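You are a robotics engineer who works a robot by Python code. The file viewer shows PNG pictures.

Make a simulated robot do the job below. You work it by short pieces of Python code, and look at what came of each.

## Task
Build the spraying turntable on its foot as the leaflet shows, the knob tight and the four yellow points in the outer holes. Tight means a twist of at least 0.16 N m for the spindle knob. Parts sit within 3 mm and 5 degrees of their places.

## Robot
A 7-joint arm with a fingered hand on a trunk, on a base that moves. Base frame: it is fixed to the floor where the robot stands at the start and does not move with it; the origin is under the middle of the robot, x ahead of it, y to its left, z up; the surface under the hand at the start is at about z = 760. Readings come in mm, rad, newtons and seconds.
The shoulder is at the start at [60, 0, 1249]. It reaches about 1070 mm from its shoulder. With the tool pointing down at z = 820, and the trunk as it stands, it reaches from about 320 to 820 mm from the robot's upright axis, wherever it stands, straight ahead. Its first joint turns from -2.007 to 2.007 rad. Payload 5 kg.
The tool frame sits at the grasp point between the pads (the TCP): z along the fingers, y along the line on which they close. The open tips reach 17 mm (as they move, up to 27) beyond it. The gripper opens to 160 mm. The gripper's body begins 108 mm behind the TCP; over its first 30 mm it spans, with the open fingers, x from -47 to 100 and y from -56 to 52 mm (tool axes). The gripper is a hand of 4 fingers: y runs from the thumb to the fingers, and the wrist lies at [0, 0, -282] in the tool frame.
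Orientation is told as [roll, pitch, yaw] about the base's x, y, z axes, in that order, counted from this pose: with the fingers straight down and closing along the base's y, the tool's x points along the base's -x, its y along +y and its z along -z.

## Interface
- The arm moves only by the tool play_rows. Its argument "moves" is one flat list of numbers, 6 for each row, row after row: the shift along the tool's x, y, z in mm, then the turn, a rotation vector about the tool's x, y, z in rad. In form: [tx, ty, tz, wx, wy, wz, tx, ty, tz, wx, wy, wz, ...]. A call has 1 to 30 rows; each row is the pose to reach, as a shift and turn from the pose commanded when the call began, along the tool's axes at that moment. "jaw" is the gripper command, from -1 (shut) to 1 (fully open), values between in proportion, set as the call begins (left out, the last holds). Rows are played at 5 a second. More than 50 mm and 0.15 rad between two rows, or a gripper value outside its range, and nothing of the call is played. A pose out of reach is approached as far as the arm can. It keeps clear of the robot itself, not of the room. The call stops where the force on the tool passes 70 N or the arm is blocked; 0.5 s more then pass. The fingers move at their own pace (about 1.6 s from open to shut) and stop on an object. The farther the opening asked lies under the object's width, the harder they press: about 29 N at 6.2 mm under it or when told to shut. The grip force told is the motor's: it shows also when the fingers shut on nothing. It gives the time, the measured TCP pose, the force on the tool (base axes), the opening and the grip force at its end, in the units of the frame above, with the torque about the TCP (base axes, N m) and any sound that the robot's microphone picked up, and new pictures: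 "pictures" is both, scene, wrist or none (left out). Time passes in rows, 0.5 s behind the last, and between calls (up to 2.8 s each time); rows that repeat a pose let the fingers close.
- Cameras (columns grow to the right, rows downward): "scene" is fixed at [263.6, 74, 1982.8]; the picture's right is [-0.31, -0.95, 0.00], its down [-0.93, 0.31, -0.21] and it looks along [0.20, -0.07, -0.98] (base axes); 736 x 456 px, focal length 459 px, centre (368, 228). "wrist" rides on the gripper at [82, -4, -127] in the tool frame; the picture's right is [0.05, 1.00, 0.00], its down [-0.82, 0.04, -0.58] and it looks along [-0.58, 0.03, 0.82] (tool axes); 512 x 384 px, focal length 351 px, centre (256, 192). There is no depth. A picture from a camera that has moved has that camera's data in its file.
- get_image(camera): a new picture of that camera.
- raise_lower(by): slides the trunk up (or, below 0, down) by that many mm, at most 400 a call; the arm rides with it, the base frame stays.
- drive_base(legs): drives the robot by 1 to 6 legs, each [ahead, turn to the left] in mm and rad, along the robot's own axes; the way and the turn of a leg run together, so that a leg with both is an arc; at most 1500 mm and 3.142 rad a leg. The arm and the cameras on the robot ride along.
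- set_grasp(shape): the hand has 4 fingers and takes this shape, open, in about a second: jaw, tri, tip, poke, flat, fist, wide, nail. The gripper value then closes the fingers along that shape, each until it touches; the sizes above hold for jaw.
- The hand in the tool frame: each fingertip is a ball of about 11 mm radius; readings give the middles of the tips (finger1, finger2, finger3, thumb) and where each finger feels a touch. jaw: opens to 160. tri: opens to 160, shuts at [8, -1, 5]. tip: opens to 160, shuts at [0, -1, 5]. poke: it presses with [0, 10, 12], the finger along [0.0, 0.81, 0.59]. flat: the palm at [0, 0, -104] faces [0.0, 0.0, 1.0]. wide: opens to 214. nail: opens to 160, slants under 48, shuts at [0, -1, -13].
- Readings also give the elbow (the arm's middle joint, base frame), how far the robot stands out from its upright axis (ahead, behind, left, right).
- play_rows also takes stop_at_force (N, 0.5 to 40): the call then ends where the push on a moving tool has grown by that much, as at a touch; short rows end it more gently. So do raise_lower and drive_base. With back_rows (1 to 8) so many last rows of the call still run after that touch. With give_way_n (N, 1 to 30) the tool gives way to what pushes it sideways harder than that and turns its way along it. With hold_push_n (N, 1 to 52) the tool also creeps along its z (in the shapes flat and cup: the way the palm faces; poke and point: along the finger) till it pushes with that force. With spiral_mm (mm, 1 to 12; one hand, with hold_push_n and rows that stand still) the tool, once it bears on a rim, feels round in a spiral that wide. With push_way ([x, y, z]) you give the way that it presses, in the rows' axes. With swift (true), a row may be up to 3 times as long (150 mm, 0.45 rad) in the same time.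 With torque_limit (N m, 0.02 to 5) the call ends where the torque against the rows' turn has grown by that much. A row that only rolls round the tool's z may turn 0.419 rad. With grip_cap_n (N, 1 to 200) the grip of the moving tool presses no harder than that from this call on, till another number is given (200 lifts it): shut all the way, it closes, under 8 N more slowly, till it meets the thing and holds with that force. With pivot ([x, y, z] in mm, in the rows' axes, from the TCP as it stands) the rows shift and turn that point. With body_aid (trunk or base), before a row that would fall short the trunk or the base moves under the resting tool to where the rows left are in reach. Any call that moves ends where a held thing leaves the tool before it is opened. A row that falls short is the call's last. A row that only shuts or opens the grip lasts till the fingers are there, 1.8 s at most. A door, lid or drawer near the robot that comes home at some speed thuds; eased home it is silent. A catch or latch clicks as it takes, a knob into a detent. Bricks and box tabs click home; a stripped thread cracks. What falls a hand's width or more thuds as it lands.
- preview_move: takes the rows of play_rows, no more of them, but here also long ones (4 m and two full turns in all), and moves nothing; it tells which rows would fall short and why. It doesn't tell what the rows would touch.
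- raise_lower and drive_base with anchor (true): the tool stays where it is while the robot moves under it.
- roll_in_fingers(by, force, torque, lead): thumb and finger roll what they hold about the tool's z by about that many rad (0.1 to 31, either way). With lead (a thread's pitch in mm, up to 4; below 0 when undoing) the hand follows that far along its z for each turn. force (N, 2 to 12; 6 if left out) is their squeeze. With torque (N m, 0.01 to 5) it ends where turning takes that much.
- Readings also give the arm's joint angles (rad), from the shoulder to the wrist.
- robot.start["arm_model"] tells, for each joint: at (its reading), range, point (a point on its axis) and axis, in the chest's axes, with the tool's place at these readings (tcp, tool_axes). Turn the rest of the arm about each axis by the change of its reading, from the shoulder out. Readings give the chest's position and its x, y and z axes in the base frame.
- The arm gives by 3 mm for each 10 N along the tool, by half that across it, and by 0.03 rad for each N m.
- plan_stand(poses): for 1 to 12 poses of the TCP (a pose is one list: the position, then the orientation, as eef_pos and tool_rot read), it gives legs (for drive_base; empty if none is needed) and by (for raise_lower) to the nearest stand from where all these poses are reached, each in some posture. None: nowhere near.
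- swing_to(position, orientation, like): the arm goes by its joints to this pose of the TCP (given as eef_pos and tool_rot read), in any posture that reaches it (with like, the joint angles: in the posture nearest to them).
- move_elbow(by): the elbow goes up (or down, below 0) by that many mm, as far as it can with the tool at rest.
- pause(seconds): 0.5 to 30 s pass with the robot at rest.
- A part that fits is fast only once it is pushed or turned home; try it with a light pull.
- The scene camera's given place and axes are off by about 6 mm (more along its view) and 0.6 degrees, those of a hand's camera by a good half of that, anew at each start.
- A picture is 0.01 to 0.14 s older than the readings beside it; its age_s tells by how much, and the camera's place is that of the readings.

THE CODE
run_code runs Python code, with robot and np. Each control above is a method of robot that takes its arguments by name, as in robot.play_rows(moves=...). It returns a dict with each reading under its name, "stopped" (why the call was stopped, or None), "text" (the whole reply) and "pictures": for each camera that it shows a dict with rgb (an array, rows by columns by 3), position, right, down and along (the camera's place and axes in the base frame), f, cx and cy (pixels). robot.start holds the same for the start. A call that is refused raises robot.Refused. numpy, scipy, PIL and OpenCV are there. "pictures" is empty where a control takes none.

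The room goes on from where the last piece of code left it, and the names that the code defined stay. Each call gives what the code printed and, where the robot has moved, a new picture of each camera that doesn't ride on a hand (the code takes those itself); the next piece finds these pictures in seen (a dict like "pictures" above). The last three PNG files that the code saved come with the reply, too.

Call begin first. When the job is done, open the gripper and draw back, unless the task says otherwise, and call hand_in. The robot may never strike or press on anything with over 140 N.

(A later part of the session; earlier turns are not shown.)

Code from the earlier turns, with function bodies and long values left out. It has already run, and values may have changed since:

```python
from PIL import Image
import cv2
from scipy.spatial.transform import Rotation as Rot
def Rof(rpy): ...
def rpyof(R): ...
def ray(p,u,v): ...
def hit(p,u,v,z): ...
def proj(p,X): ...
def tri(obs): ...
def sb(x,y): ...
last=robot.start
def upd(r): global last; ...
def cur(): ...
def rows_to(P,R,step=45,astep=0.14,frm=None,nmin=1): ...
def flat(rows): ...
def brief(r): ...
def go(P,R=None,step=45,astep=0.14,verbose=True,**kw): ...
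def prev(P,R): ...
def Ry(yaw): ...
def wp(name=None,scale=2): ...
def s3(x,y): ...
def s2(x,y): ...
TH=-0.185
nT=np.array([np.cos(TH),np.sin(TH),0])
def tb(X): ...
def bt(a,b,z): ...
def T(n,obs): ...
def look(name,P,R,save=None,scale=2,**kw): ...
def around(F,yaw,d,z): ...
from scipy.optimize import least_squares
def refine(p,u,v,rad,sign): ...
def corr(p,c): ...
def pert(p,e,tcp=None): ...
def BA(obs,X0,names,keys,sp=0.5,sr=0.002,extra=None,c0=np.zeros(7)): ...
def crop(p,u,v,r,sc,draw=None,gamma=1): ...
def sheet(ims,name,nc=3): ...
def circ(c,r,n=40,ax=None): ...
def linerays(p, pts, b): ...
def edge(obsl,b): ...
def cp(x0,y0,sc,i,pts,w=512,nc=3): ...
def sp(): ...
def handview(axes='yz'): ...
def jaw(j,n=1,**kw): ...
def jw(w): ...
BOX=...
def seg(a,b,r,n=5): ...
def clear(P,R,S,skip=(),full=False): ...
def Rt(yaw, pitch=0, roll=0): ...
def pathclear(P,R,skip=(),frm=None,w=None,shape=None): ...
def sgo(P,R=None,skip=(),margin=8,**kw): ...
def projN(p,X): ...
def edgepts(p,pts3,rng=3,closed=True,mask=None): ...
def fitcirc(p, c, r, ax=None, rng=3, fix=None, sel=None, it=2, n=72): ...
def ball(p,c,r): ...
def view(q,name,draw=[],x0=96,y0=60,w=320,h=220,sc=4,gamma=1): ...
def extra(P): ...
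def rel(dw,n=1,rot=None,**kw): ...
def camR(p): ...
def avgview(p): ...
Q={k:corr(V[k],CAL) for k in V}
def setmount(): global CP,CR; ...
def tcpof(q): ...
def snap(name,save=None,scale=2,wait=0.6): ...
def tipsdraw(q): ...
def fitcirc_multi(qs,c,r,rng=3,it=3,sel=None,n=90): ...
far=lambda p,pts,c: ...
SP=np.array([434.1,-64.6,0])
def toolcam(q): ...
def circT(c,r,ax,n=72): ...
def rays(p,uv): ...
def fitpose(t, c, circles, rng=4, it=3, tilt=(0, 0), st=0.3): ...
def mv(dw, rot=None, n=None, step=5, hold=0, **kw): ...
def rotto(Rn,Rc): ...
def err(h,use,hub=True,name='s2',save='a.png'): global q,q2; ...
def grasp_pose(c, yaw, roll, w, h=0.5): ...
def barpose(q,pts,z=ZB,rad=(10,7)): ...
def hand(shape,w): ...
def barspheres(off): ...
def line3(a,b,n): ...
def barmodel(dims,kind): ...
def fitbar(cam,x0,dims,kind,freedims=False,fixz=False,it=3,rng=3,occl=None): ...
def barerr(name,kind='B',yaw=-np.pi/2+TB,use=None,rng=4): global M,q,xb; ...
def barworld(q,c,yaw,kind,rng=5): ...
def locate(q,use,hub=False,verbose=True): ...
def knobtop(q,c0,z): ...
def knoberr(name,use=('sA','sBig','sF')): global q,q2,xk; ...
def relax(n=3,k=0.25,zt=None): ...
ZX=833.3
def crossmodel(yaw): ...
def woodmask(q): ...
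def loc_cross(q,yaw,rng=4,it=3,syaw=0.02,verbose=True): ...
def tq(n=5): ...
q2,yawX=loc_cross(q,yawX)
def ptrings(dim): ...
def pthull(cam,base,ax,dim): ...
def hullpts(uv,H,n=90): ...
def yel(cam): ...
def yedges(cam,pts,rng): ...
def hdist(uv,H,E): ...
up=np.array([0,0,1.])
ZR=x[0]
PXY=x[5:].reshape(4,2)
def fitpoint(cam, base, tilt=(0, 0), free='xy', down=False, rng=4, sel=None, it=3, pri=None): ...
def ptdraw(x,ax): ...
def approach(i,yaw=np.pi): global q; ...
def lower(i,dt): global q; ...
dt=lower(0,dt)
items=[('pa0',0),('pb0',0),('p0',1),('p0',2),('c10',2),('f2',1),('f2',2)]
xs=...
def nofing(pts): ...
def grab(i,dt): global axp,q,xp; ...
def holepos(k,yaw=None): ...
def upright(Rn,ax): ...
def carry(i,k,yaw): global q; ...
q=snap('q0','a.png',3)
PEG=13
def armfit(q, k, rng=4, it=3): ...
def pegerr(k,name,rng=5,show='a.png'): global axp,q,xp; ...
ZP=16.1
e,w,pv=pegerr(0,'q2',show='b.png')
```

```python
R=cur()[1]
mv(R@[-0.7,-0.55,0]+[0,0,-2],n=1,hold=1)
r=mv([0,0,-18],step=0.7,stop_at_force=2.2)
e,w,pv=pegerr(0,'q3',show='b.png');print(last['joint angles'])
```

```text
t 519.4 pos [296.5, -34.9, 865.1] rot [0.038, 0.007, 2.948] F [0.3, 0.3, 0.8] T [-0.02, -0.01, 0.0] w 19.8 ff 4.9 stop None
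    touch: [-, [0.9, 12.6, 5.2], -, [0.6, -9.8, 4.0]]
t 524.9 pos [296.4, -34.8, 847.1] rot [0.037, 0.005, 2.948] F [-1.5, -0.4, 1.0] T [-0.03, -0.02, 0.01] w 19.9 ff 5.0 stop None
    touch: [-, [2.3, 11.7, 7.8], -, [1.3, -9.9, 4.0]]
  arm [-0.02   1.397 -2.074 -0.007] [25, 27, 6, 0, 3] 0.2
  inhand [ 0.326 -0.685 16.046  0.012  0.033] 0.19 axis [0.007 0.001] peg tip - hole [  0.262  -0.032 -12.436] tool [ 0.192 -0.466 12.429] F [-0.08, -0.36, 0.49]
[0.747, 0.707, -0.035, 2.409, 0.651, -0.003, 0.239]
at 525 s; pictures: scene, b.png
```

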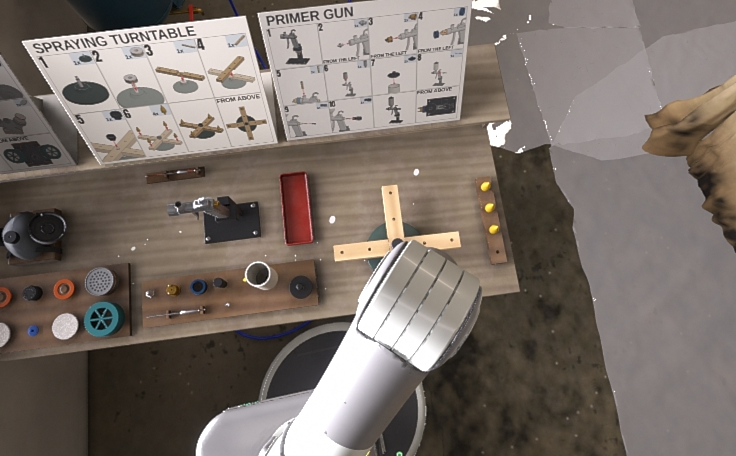

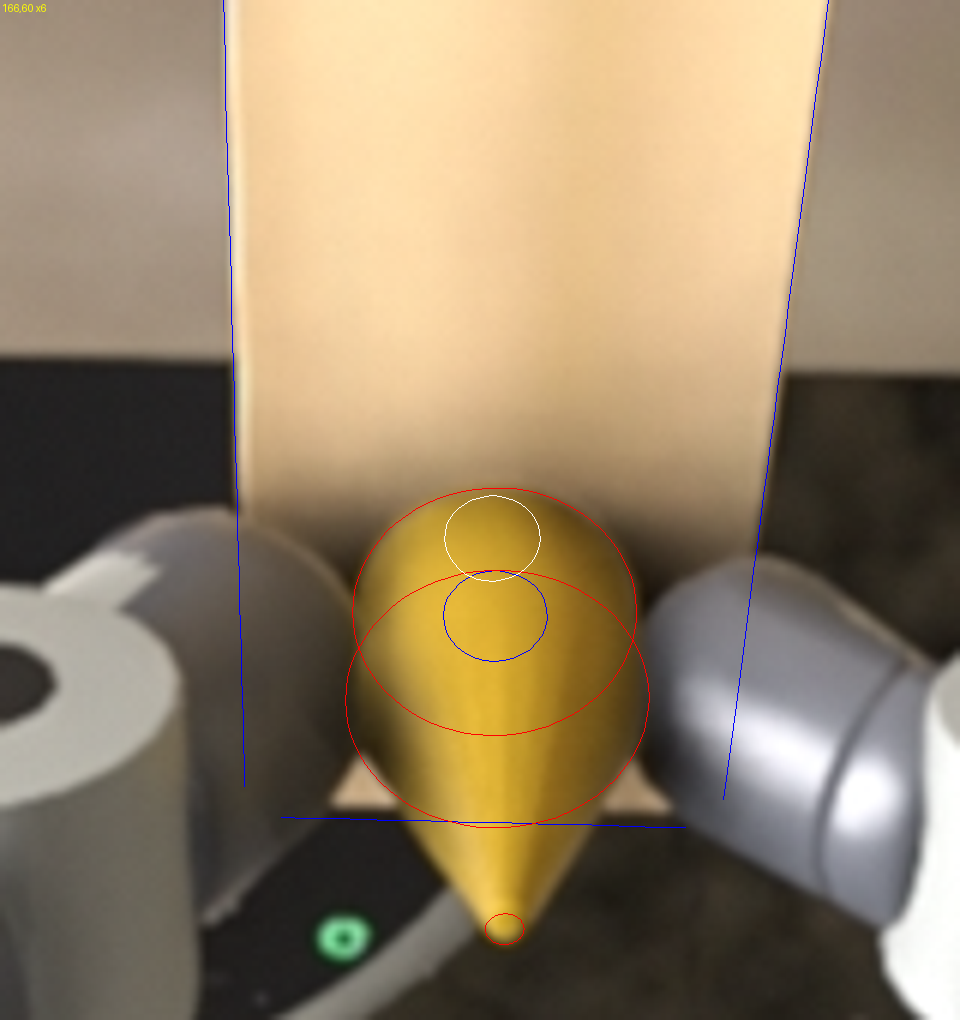

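```python
def release(k):
    global q,yawX
    jaw(jw(25),n=3)
    mv([0,0,4],n=2)
    jaw(jw(33),n=2,grip_cap_n=200)
    mv([0,0,46],step=8)
    q=snap('r%d'%k);h,M=armfit(q,k,5)
    x,ax,e,E_=fitpoint(q,h,free='xyz',rng=5,pri=lambda x:list((x[:2]-h[:2])/0.1));print('point base - hole',x[:3]-h,e)
    view(q,'a.png',[(m,'blue') for m in M]+ptdraw(np.r_[h,0,0],up),x0=166,y0=40,w=160,h=170,sc=6)
    a,b,_=tb(h);BOX['in%d'%k]=(a-11,a+11,b-11,b+11,833,875)
    return h
h=release(0)
```

```text
jaw -0.688 w 22.3 ff 0.1 [[29.8, 100.7, 1.4], [-0.7, 22.4, 5.8], [-29.3, 100.5, 2.1], [-0.7, -23.1, 4.5]] None
t 527.4 pos [296.6, -34.6, 849.9] rot [0.037, 0.005, 2.948] F [0.2, 0.1, -0.3] T [0.04, -0.02, -0.03] w 22.4 ff 0.1 stop None
jaw -0.588 w 32.7 ff 0.0 [[29.3, 123.9, -14.3], [-0.4, 27.6, 6.4], [-29.8, 124.0, -13.3], [-0.1, -28.9, 4.5]] None
t 529.7 pos [297.1, -35.1, 898.1] rot [0.037, 0.005, 2.948] F [0.1, 0.5, 0.0] T [0.02, -0.03, -0.02] w 32.7 ff 0.0 stop None
  arm [ 0.151  2.17   0.424 -0.007] [33, 36, 0, 0, 7] 0.28
point base - hole [-0.005  0.148 -0.02 ] 0.19965329250879904
at 530 s; pictures: scene, a.png
```

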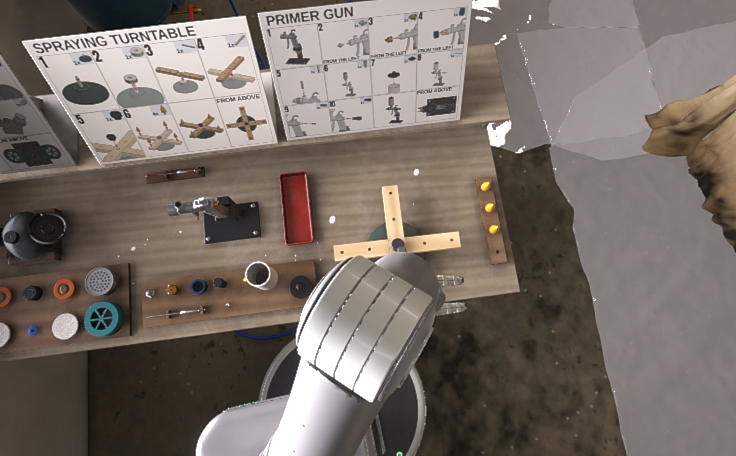

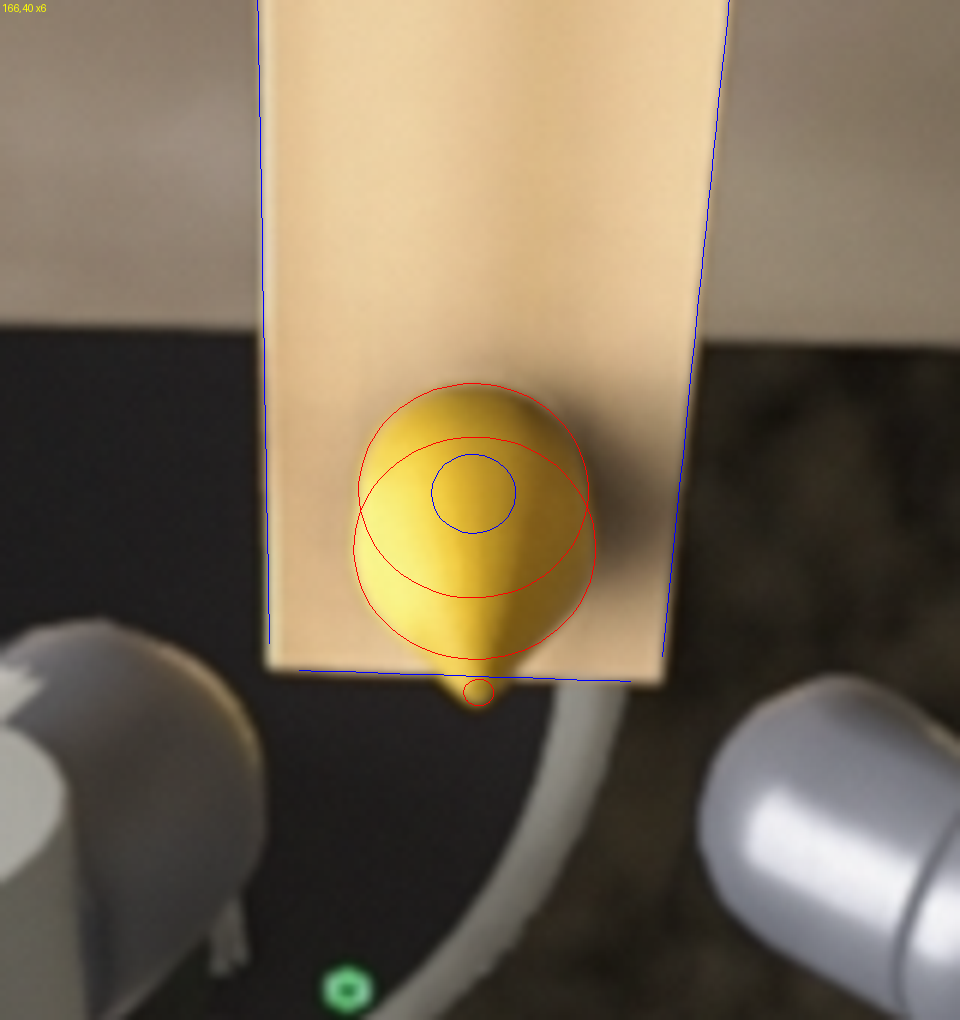

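```python
def updyaw(h,k):
    global yawX
    d=h-SP;yawX=(np.arctan2(d[1],d[0])-TH-np.pi-k*np.pi/2+np.pi)%(2*np.pi)-np.pi;print('yawX',yawX)
updyaw(h,0)
def grab(i,dt,zb=16.9):
    global q,xp,axp,ZP
    R=cur()[1]
    mv(R@[dt[0],dt[1]+1.0,dt[2]-zb],n=2,hold=1)
    r=jaw(jw(14),n=6,grip_cap_n=10);print(r.get('touch'),r['contact_force'])
    q=snap('pc%d'%i);t=toolcam(q);print('mean F',last['mean force'])
    xp,axp,e,E_=fitpoint(t,[0,-1.0,zb],free='all',down=True,sel=nofing,rng=6,it=4,pri=lambda x:[(x[2]-zb)/0.7]);print('before lift',xp,e,len(E_))
    im0=view(t,None,ptdraw(xp,axp),x0=176,y0=110,w=140,h=140,sc=6)
    r=mv([0,0,20],step=1.5,stop_at_force=12)
    q=snap('pd%d'%i);t=toolcam(q);print('mean F',last['mean force'])
    xp,axp,e,E_=fitpoint(t,xp[:3],free='all',down=True,sel=nofing,rng=6,it=4,pri=lambda x:[(x[2]-zb)/1.0]);print('after lift',xp,e,len(E_));ZP=xp[2]
    sheet([im0,view(t,None,ptdraw(xp,axp),x0=176,y0=110,w=140,h=140,sc=6)],'b.png')
def lower(i,dt):
    global q
    R=cur()[1]
    mv(R@[dt[0],dt[1]+1.0,dt[2]-18],step=3,stop_at_force=4)
    q=snap('pb%d'%i);P,R=tcpof(q)
    x,ax,e,E_=fitpoint(q,np.r_[(P+R@[0,-1.0,0])[:2],ZR],rng=5,free='xyz',pri=lambda x:[(x[2]-ZR)/0.25])
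    dt=R.T@(x[:3]-P);print('point in tool',dt,e,len(E_),P[2],x[2])
    view(q,'a.png',ptdraw(x,ax)+tipsdraw(q),x0=156,y0=110,w=200,h=150,sc=6)
    return dt
P,R=cur();sgo(np.r_[P[:2],935],R,step=20)
sgo(np.r_[PXY[1],935],Rt(np.pi),step=35)
dt=approach(1)
dt=lower(1,dt)
grab(1,dt)
```

```text
yawX -0.02295087122759698
t 531.2 pos [295.4, -36.1, 935.6] rot [0.037, 0.006, 2.948] F [-0.3, -0.4, -0.7] T [0.02, -0.03, -0.04] w 32.7 ff 0.0 stop None
t 533.4 pos [407.9, -328.1, 932.4] rot [-0.004, -0.005, 2.958] F [0.4, -0.5, -0.7] T [-0.02, -0.02, -0.01] w 32.7 ff 0.0 stop None
t 534.6 pos [405.4, -332.4, 849.4] rot [-0.003, -0.002, 2.959] F [0.0, -0.1, -0.3] T [0.01, -0.02, -0.01] w 32.7 ff 0.1 stop None
t 535.8 pos [407.9, -330.5, 812.4] rot [-0.002, 0.005, 2.955] F [-0.4, 0.0, 0.4] T [-0.01, -0.01, -0.04] w 32.7 ff 0.0 stop None
point in tool [-2.091 -1.199 34.299] 0.3910278689768063 116 [[29.3, 123.9, -14.3], [-0.4, 27.6, 6.4], [-29.6, 123.3, -13.1], [-0.1, -28.9, 4.5]]
t 537.9 pos [406.7, -328.8, 796.2] rot [-0.002, 0.005, 2.955] F [0.7, -0.1, -0.4] T [0.01, -0.01, -0.01] w 32.7 ff 0.2 stop None
point in tool [-0.439 -0.582 18.337] 0.22255964442953768 111 796.3636503554844 778.0256696501579
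t 539.3 pos [405.9, -329.3, 794.4] rot [-0.002, 0.005, 2.955] F [-0.2, 0.2, -0.5] T [0.0, 0.0, -0.02] w 32.7 ff 0.0 stop None
jaw -0.825 w 20.3 ff 10.1 [[30.1, 94.6, 4.9], [0.0, 21.1, 5.5], [-30.0, 105.0, 0.3], [0.4, -20.4, 2.5]] None
[None, [-1.5, 17.5, 14.1], None, [0.7, -8.8, 4.5]] [0.1, -2.8, 0.2]
mean F [-0.52, -2.99, 0.03]
before lift [-0.633 -0.911 17.006  0.002  0.124] 0.1687211253483843 57
t 545.3 pos [406.0, -329.9, 814.4] rot [0.0, 0.007, 2.957] F [-0.6, 0.3, 1.1] T [0.0, 0.02, -0.03] w 19.8 ff 9.8 stop None
    touch: [-, [0.3, 12.3, 4.7], -, [0.6, -10.3, 3.8]]
mean F [-0.13, 0.17, -0.49]
after lift [-0.369 -1.033 16.904 -0.003  0.048] 0.09917981282669075 57
at 546 s; pictures: scene, a.png, b.png
```

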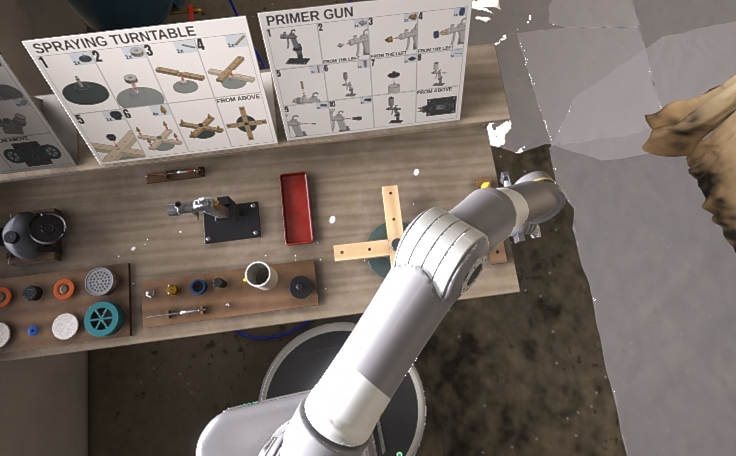

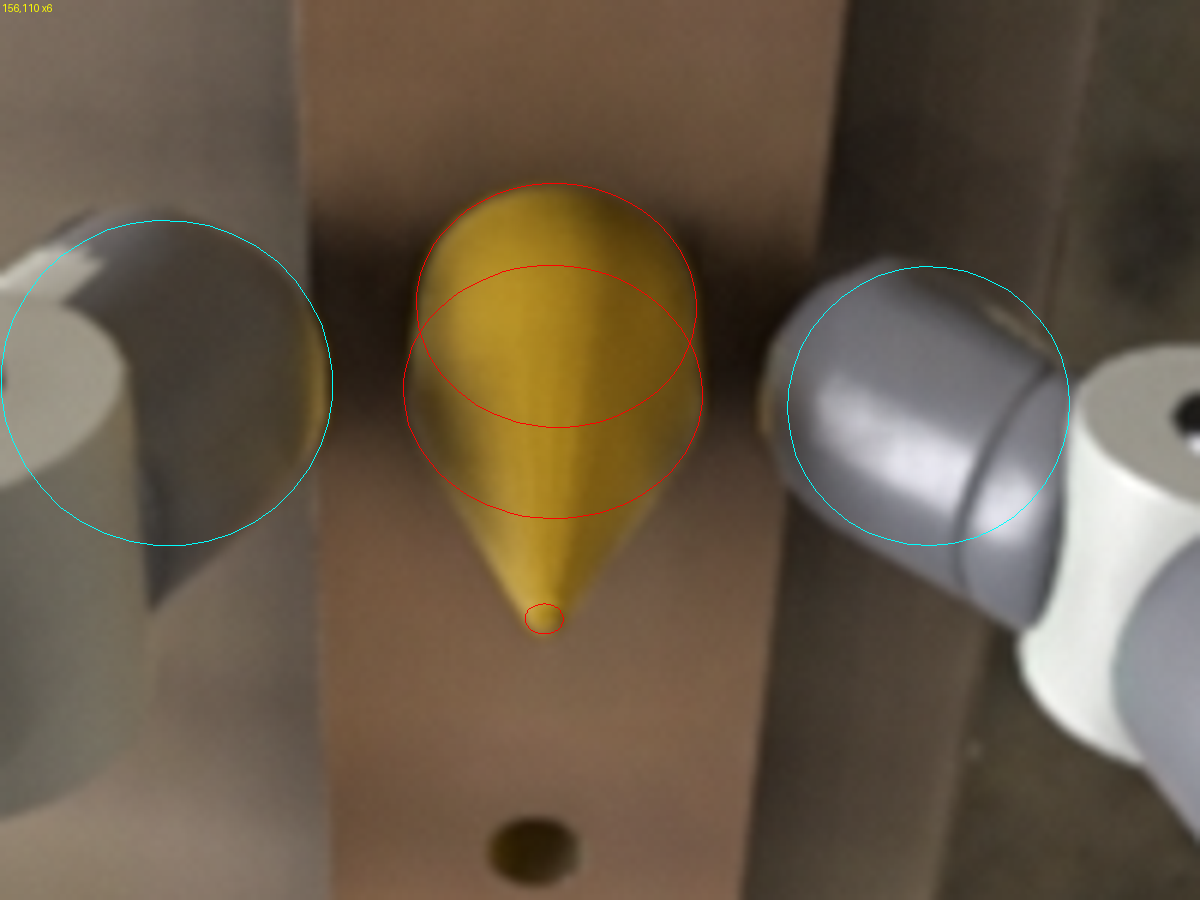

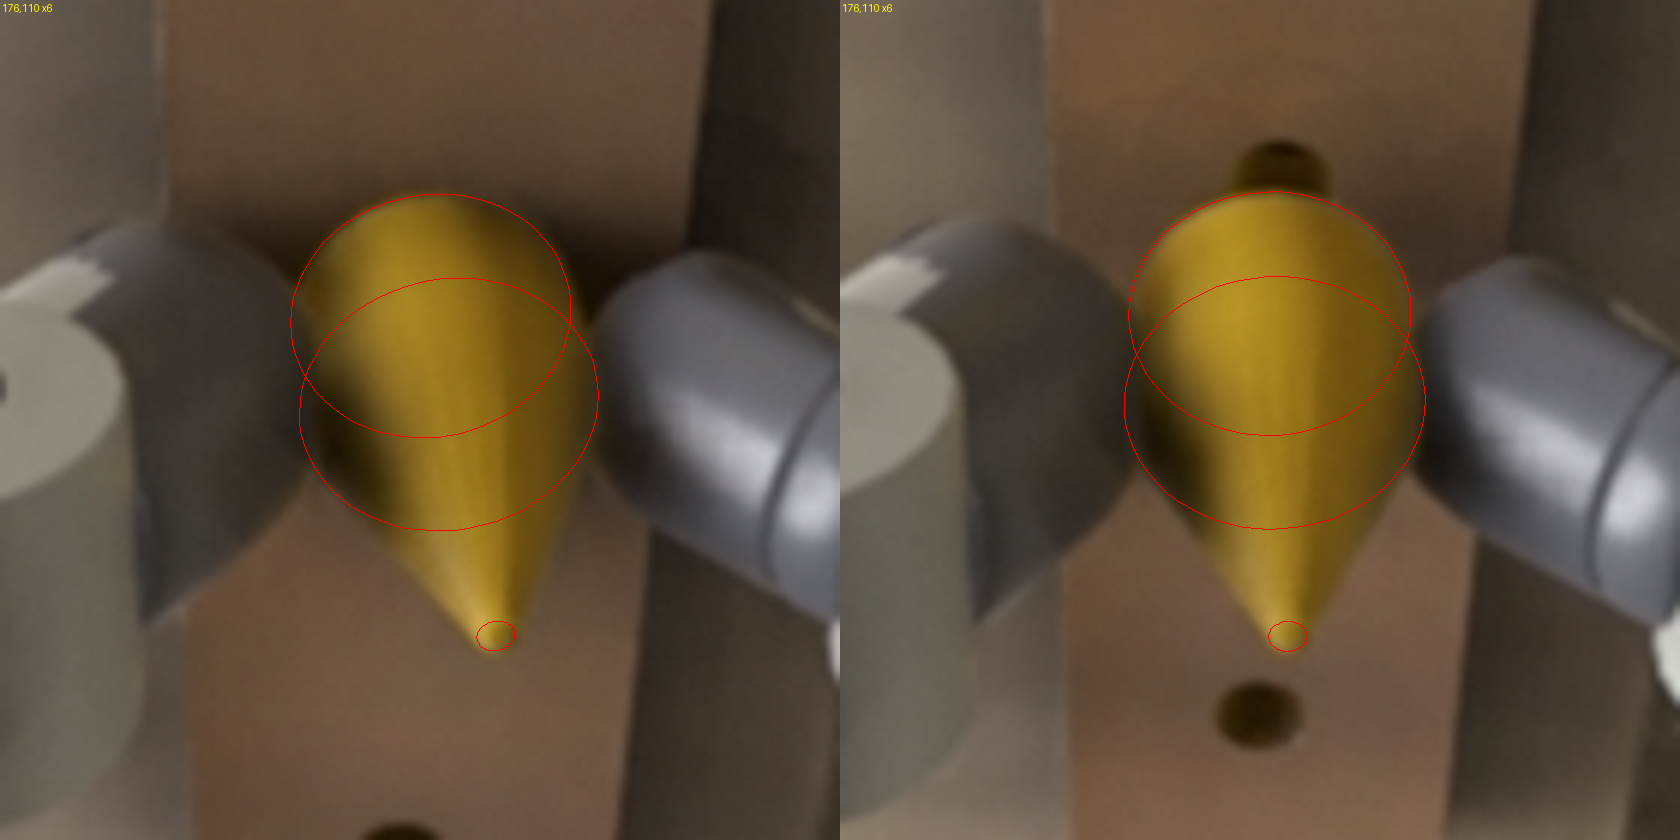

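```python
carry(1,2,np.pi+yawX)
e,w,pv=pegerr(2,'q4')
mv([-e[0],-e[1],5-e[2]],rot=w,step=6,pivot=pv)
e,w,pv=pegerr(2,'q5',show='b.png');print(last['joint angles'])
```

```text
t 547.0 pos [406.4, -327.6, 851.3] rot [0.002, 0.005, 2.957] F [-0.2, 0.7, -0.7] T [0.03, 0.02, 0.02] w 20.8 ff 9.9 stop None
t 548.4 pos [407.0, -332.2, 928.4] rot [0.0, 0.005, 2.957] F [0.2, 0.9, -0.2] T [-0.02, -0.02, 0.01] w 20.8 ff 10.1 stop None
t 550.9 pos [568.2, -94.7, 930.2] rot [0.046, -0.005, 2.931] F [-0.4, -0.9, -0.6] T [0.02, -0.03, -0.02] w 20.9 ff 10.3 stop None
t 552.1 pos [573.1, -94.1, 893.1] rot [0.056, 0.0, 2.93] F [-0.1, 0.2, -0.7] T [-0.02, -0.01, -0.01] w 20.7 ff 10.1 stop None
  arm [0.644 1.541 0.117 0.008] [39, 26, 25, 33, 16] 0.2
  inhand [-0.628 -1.11  16.913  0.011  0.063] 0.1 axis [ 0.007 -0.01 ] peg tip - hole [ 1.29  -3.016 29.854] tool [  1.947   4.324 -29.657] F [0.02, -0.03, -0.34]
t 553.9 pos [573.0, -90.8, 867.5] rot [0.055, 0.007, 2.929] F [-0.5, 0.7, -0.3] T [0.02, 0.02, 0.03] w 20.7 ff 10.5 stop None
    touch: [-, [0.8, 12.3, 6.0], -, [0.9, -10.2, 4.1]]
  arm [0.823 1.396 0.817 0.005] [33, 31, 25, 11, 16] 0.2
  inhand [-0.719 -1.07  16.955  0.012  0.062] 0.1 axis [ 0.002 -0.007] peg tip - hole [-0.217  0.37   3.861] tool [-0.257 -0.102 -3.875] F [-0.03, -0.04, -0.05]
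[0.148, 0.962, -0.417, 1.663, 0.347, 0.696, 0.665]
at 554 s; pictures: scene, a.png, b.png
```

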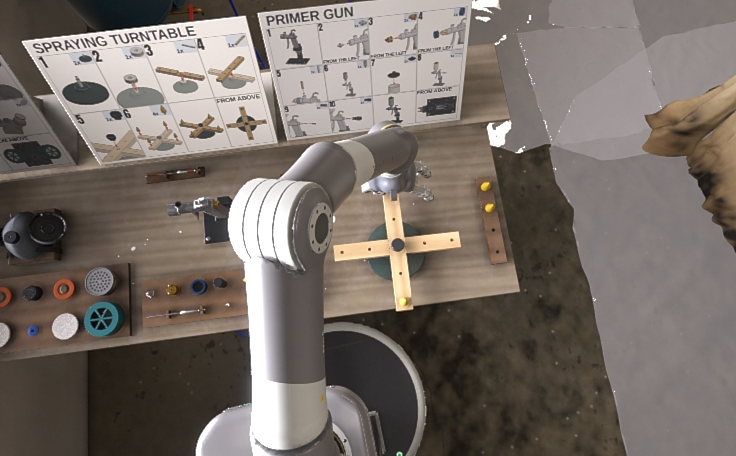

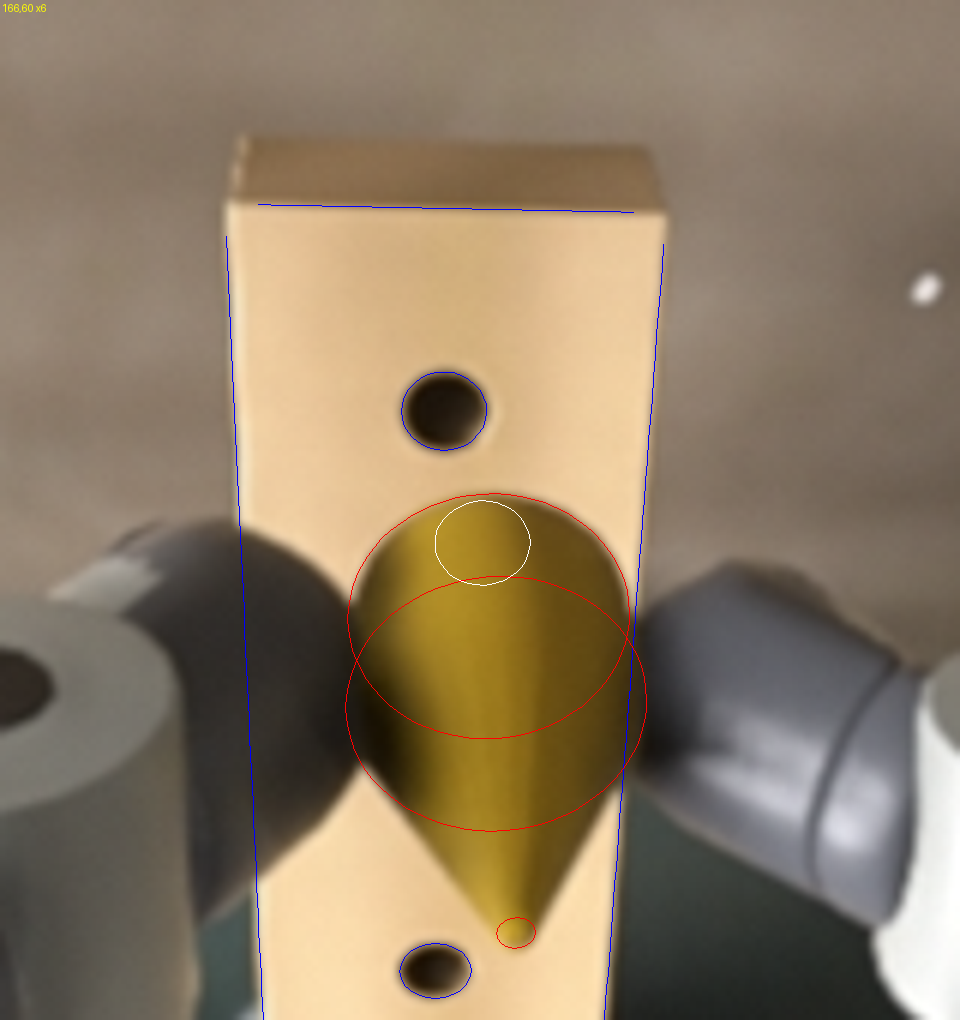

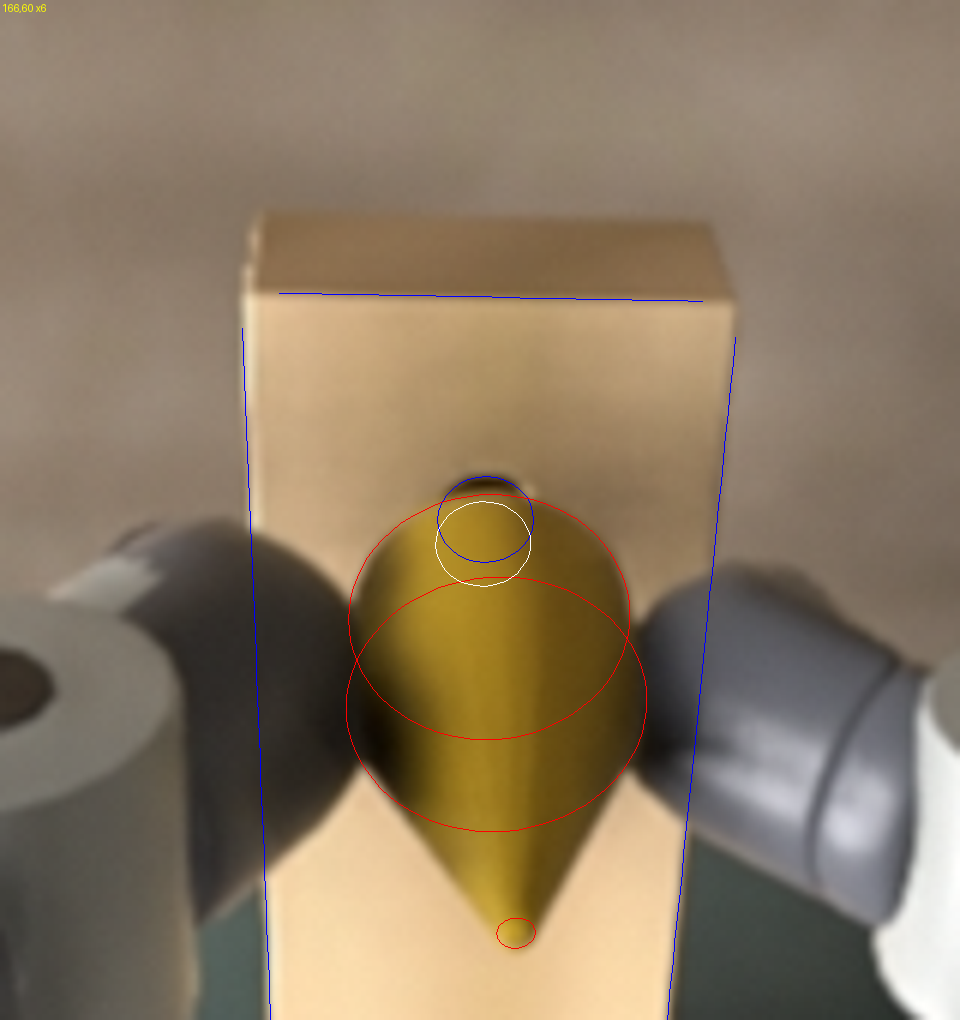

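```python
r=mv([-e[0]*0.7,-e[1]*0.7,-(e[2]+PEG+0.5)],step=0.7,stop_at_force=2.2)
e,w,pv=pegerr(2,'q6',show='b.png')
```

```text
t 559.6 pos [573.4, -91.7, 851.6] rot [0.055, 0.007, 2.929] F [-0.1, -0.3, 0.4] T [0.04, 0.0, 0.03] w 20.7 ff 9.9 stop None
    touch: [-, [1.1, 11.3, 4.8], -, [0.7, -10.1, 3.8]]
  arm [2.238 0.369 1.107 0.005] [35, 33, 25, 0, 16] 0.2
  inhand [-0.826 -1.114 16.923  0.024  0.066] 0.1 axis [ 0.013 -0.013] peg tip - hole [ -1.301   0.051 -12.657] tool [-1.384 -0.474 12.639] F [-0.67, 0.19, -0.05]
at 560 s; pictures: scene, b.png
```

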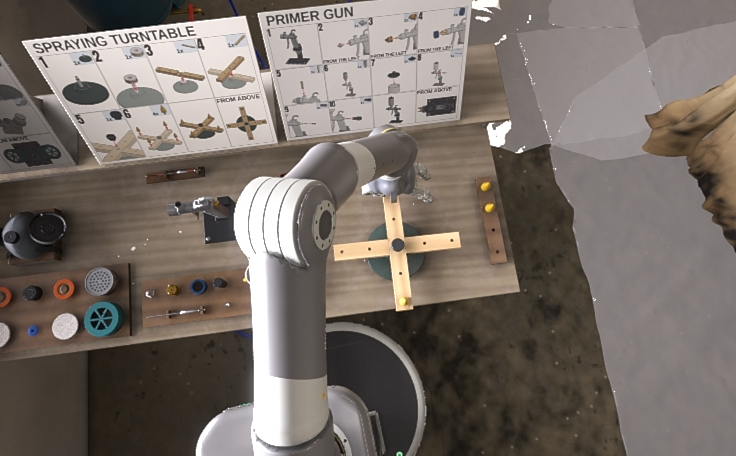

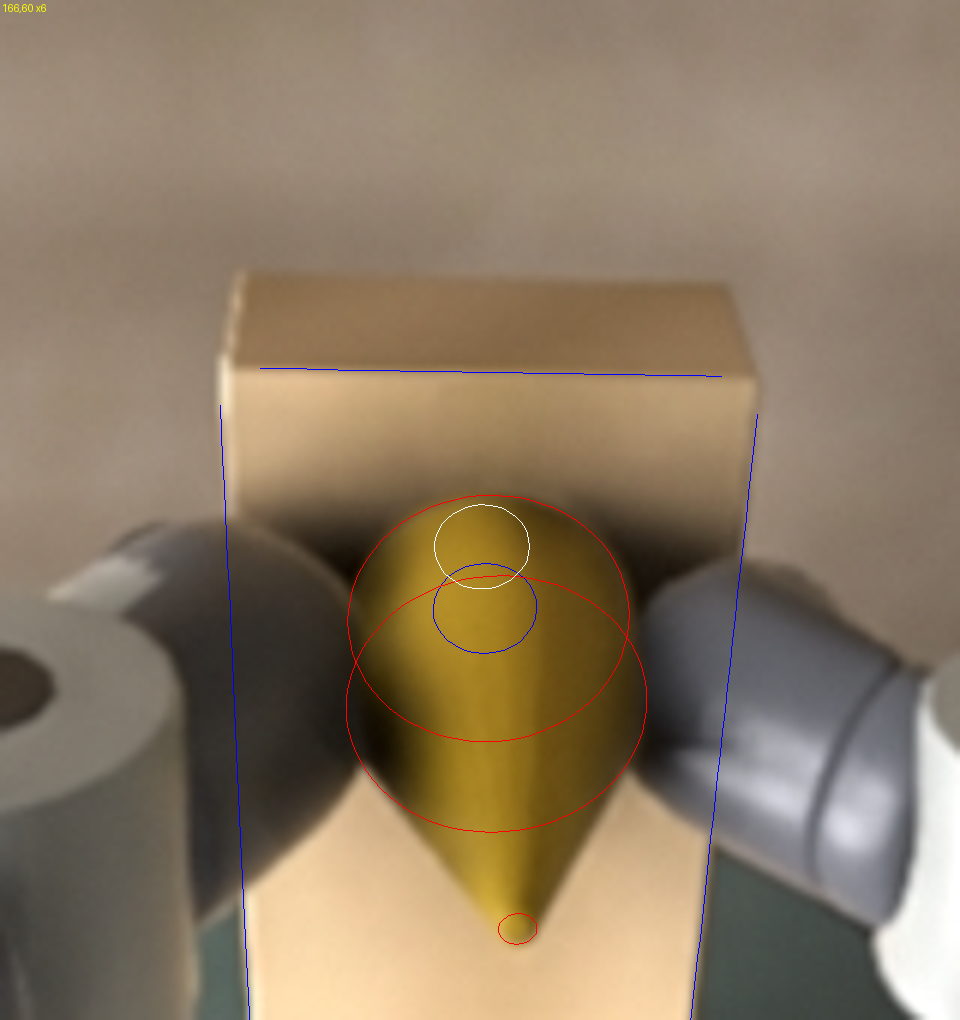

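```python
mv([0,0,-1.2],n=2,stop_at_force=2.2)
h=release(2);updyaw(h,2)
Image.open('a.png').save('c.png')
P,R=cur();sgo(np.r_[P[:2],935]-nT*20,R,step=20)
sgo(np.r_[PXY[2],935],Rt(np.pi),step=35)
dt=approach(2)
dt=lower(2,dt)
```

```text
t 560.9 pos [573.2, -90.7, 849.6] rot [0.055, 0.007, 2.929] F [-1.4, 0.1, -0.2] T [0.0, 0.01, 0.01] w 20.7 ff 10.3 stop None
    touch: [-, [0.0, 12.7, 5.1], -, [0.8, -10.4, 4.4]]
jaw -0.688 w 24.6 ff 0.0 [[29.9, 96.3, 4.0], [-0.5, 22.8, 5.7], [-29.9, 95.1, 3.6], [0.5, -22.9, 2.8]] None
t 562.9 pos [572.4, -89.7, 853.5] rot [0.055, 0.007, 2.929] F [0.4, -0.5, 0.4] T [-0.05, 0.02, 0.0] w 24.5 ff 0.0 stop None
jaw -0.588 w 33.6 ff 0.0 [[30.4, 121.4, -11.4], [-0.4, 26.9, 6.2], [-29.6, 124.4, -15.5], [-0.8, -28.3, 4.0]] None
t 565.5 pos [572.2, -89.0, 899.4] rot [0.055, 0.007, 2.929] F [0.4, -0.1, 0.8] T [0.0, -0.03, 0.03] w 33.6 ff 0.1 stop None
  arm [0.316 2.242 0.375 0.008] [27, 25, 25, 0, 16] 0.3
point base - hole [-0.635  0.205 -1.668] 0.10327117938776098
yawX -0.006797479326693612
t 567.1 pos [552.5, -84.9, 933.6] rot [0.055, 0.008, 2.929] F [0.0, -0.1, 0.4] T [-0.01, -0.01, 0.03] w 33.6 ff 0.0 stop None
t 569.1 pos [466.9, -342.9, 938.3] rot [0.002, 0.002, 2.962] F [0.7, 0.0, 0.2] T [-0.01, 0.0, 0.02] w 33.4 ff 0.2 stop None
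t 570.4 pos [464.8, -341.4, 850.5] rot [0.002, -0.003, 2.953] F [0.9, 0.5, -0.3] T [-0.03, 0.01, 0.01] w 33.4 ff 0.1 stop None
t 571.6 pos [465.2, -342.8, 810.1] rot [0.002, -0.003, 2.953] F [0.1, -0.6, -0.8] T [0.0, 0.03, 0.01] w 33.4 ff 0.1 stop None
point in tool [ 0.655 -3.001 32.733] 0.40987208298655986 118 [[30.1, 123.0, -12.7], [-0.4, 26.9, 6.2], [-29.6, 124.4, -15.5], [-0.8, -28.3, 4.0]]
t 573.6 pos [467.4, -340.9, 795.9] rot [0.002, -0.003, 2.953] F [0.4, -0.2, 1.2] T [-0.01, 0.03, -0.02] w 33.4 ff 0.1 stop None
point in tool [-2.179 -0.669 19.366] 0.2979625315834369 104 795.9863225742967 776.6212734474894
at 574 s; pictures: scene, c.png, a.png
```

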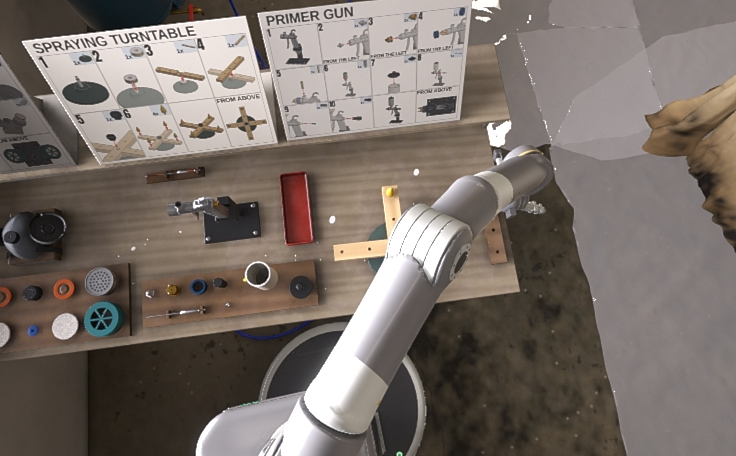

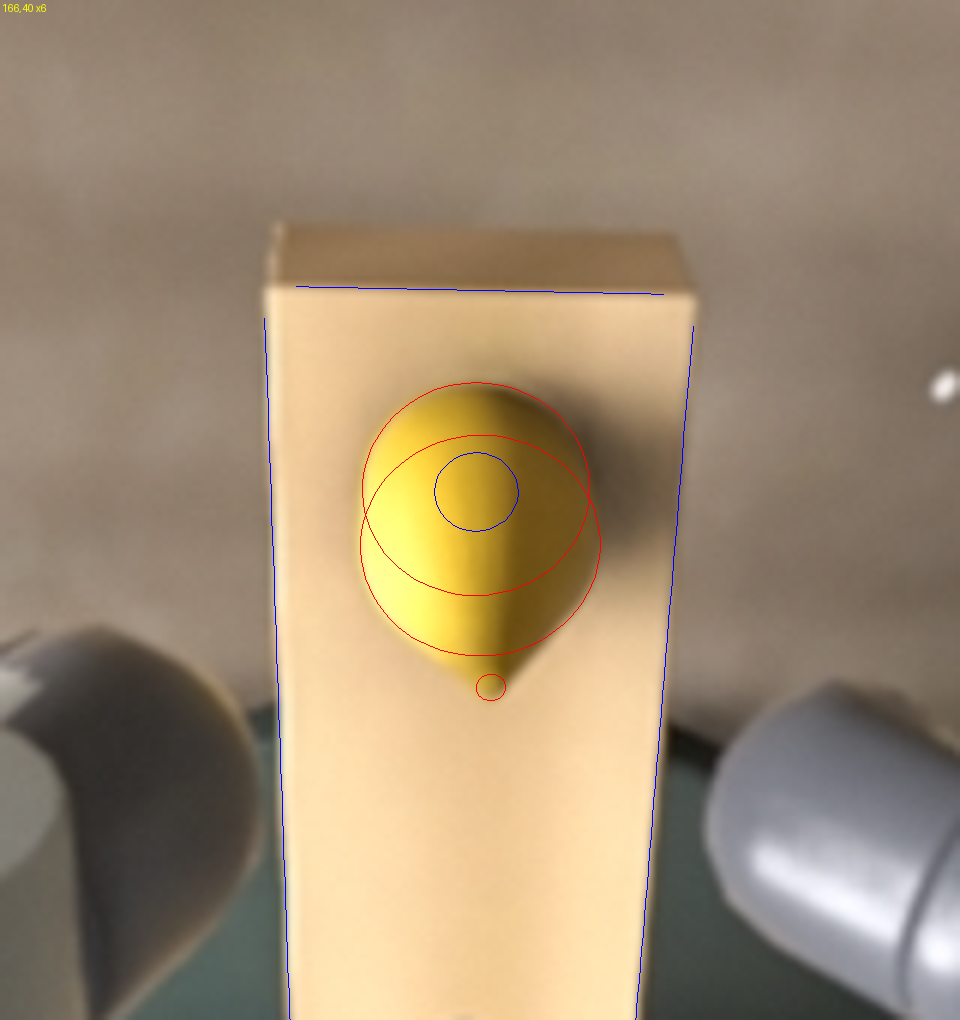

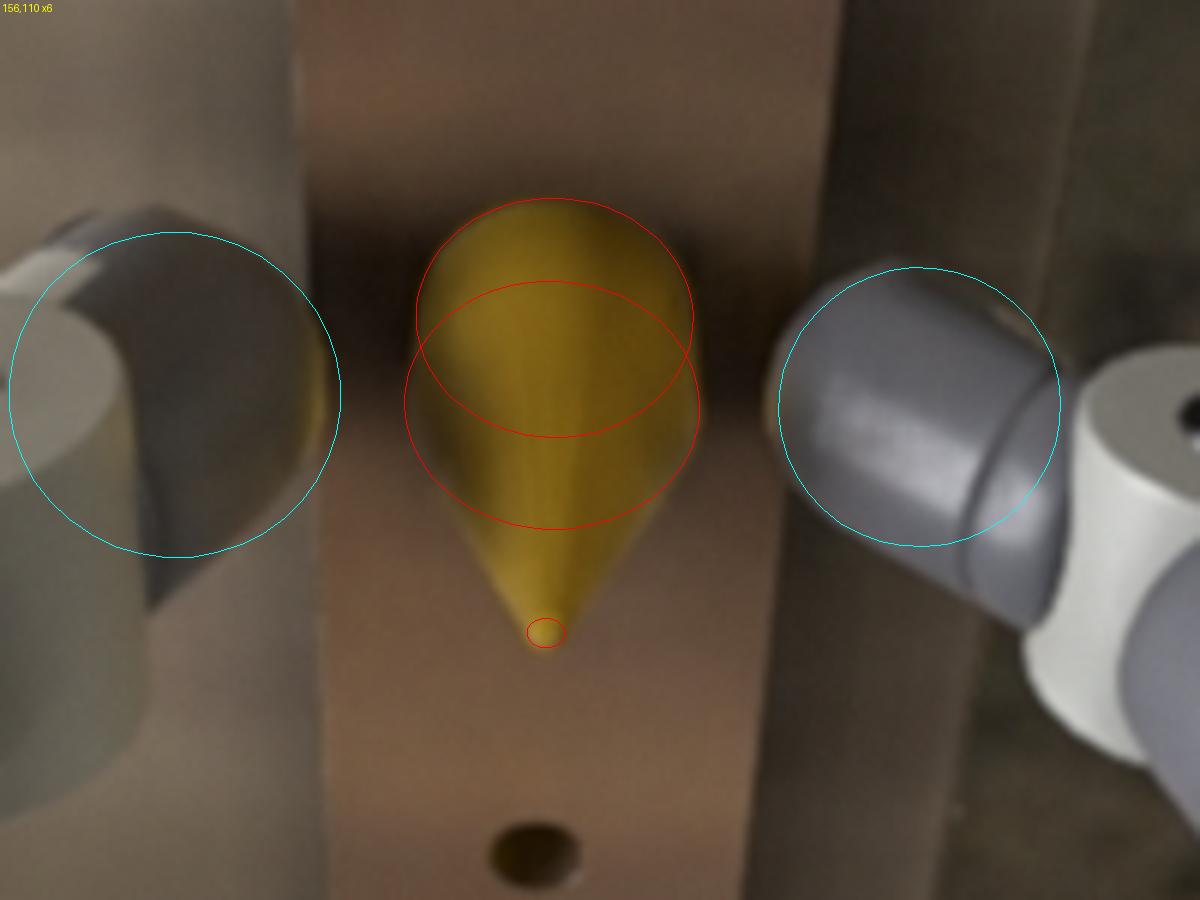

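```python
grab(2,np.array([-1.5,-0.67,18.1]))
Image.open('b.png').save('c.png')
assert abs(xp[0])<2.5 and last['finger_force']>4
carry(2,3,1.5*np.pi+yawX)
e,w,pv=pegerr(3,'q7')
mv([-e[0],-e[1],5-e[2]],rot=w,step=6,pivot=pv)
e,w,pv=pegerr(3,'q8',show='b.png');print(last['joint angles'])
```

```text
t 575.0 pos [465.3, -339.5, 794.6] rot [0.002, -0.003, 2.953] F [0.7, -0.9, -0.1] T [0.02, 0.01, 0.03] w 33.4 ff 0.0 stop None
jaw -0.825 w 20.7 ff 10.2 [[30.0, 101.2, 2.5], [-0.4, 21.2, 6.6], [-30.4, 99.4, 1.5], [-0.1, -19.0, 3.4]] None
[None, [-1.5, 17.0, 14.0], None, [-0.5, -9.5, 4.5]] [-0.3, -2.3, 0.9]
mean F [-0.66, -2.44, 0.07]
before lift [-0.416 -0.579 17.009  0.001  0.117] 0.10586859836059048 57
t 581.4 pos [465.0, -340.3, 816.0] rot [0.004, -0.002, 2.952] F [-0.3, 1.2, 0.2] T [0.05, -0.01, -0.01] w 20.2 ff 9.8 stop None
    touch: [-, [1.1, 11.9, 5.3], -, [0.1, -9.6, 3.8]]
mean F [0.18, 0.02, -0.23]
after lift [-0.26  -0.766 17.034  0.     0.044] 0.14827044821307922 57
t 582.9 pos [465.6, -340.3, 848.4] rot [0.004, 0.0, 2.952] F [-0.2, 0.6, 0.2] T [0.01, -0.01, 0.01] w 20.2 ff 10.3 stop None
t 584.2 pos [462.6, -339.6, 930.7] rot [0.004, 0.0, 2.952] F [0.5, 0.4, 0.6] T [0.0, 0.02, -0.02] w 20.2 ff 9.4 stop None
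t 587.4 pos [457.9, 74.4, 928.4] rot [0.04, 0.005, -1.758] F [-0.2, 0.6, 0.0] T [-0.01, -0.01, 0.03] w 19.9 ff 9.9 stop None
t 588.6 pos [462.6, 69.8, 895.3] rot [0.051, -0.002, -1.76] F [0.3, 1.2, -0.7] T [0.02, -0.04, -0.07] w 19.9 ff 9.9 stop None
  arm [ 1.819 -1.514  0.066 -0.01 ] [36, 25, 20, 33, 16] 0.16
  inhand [-0.013 -0.489 16.966  0.005  0.052] 0.2 axis [0.003 0.01 ] peg tip - hole [ 0.697 -2.221 31.959] tool [ -2.237   2.754 -31.847] F [0.21, -0.09, 0.12]
t 590.5 pos [460.9, 73.1, 867.9] rot [0.05, 0.005, -1.761] F [-0.9, 0.7, -0.2] T [-0.01, -0.03, -0.01] w 19.9 ff 10.5 stop None
    touch: [-, [1.2, 12.0, 5.1], -, [-1.2, -9.8, 3.1]]
  arm [ 1.274 -0.835 -0.703 -0.01 ] [32, 30, 25, 0, 16] 0.2
  inhand [ 0.023 -0.54  17.128  0.006  0.059] 0.17 axis [0.008 0.   ] peg tip - hole [-0.097  0.427  5.137] tool [ 0.424  0.089 -5.137] F [-0.47, -0.16, 0.33]
[0.312, 0.684, 0.005, 2.257, 0.035, 0.175, -0.342]
at 591 s; pictures: scene, c.png, a.png, b.png
```

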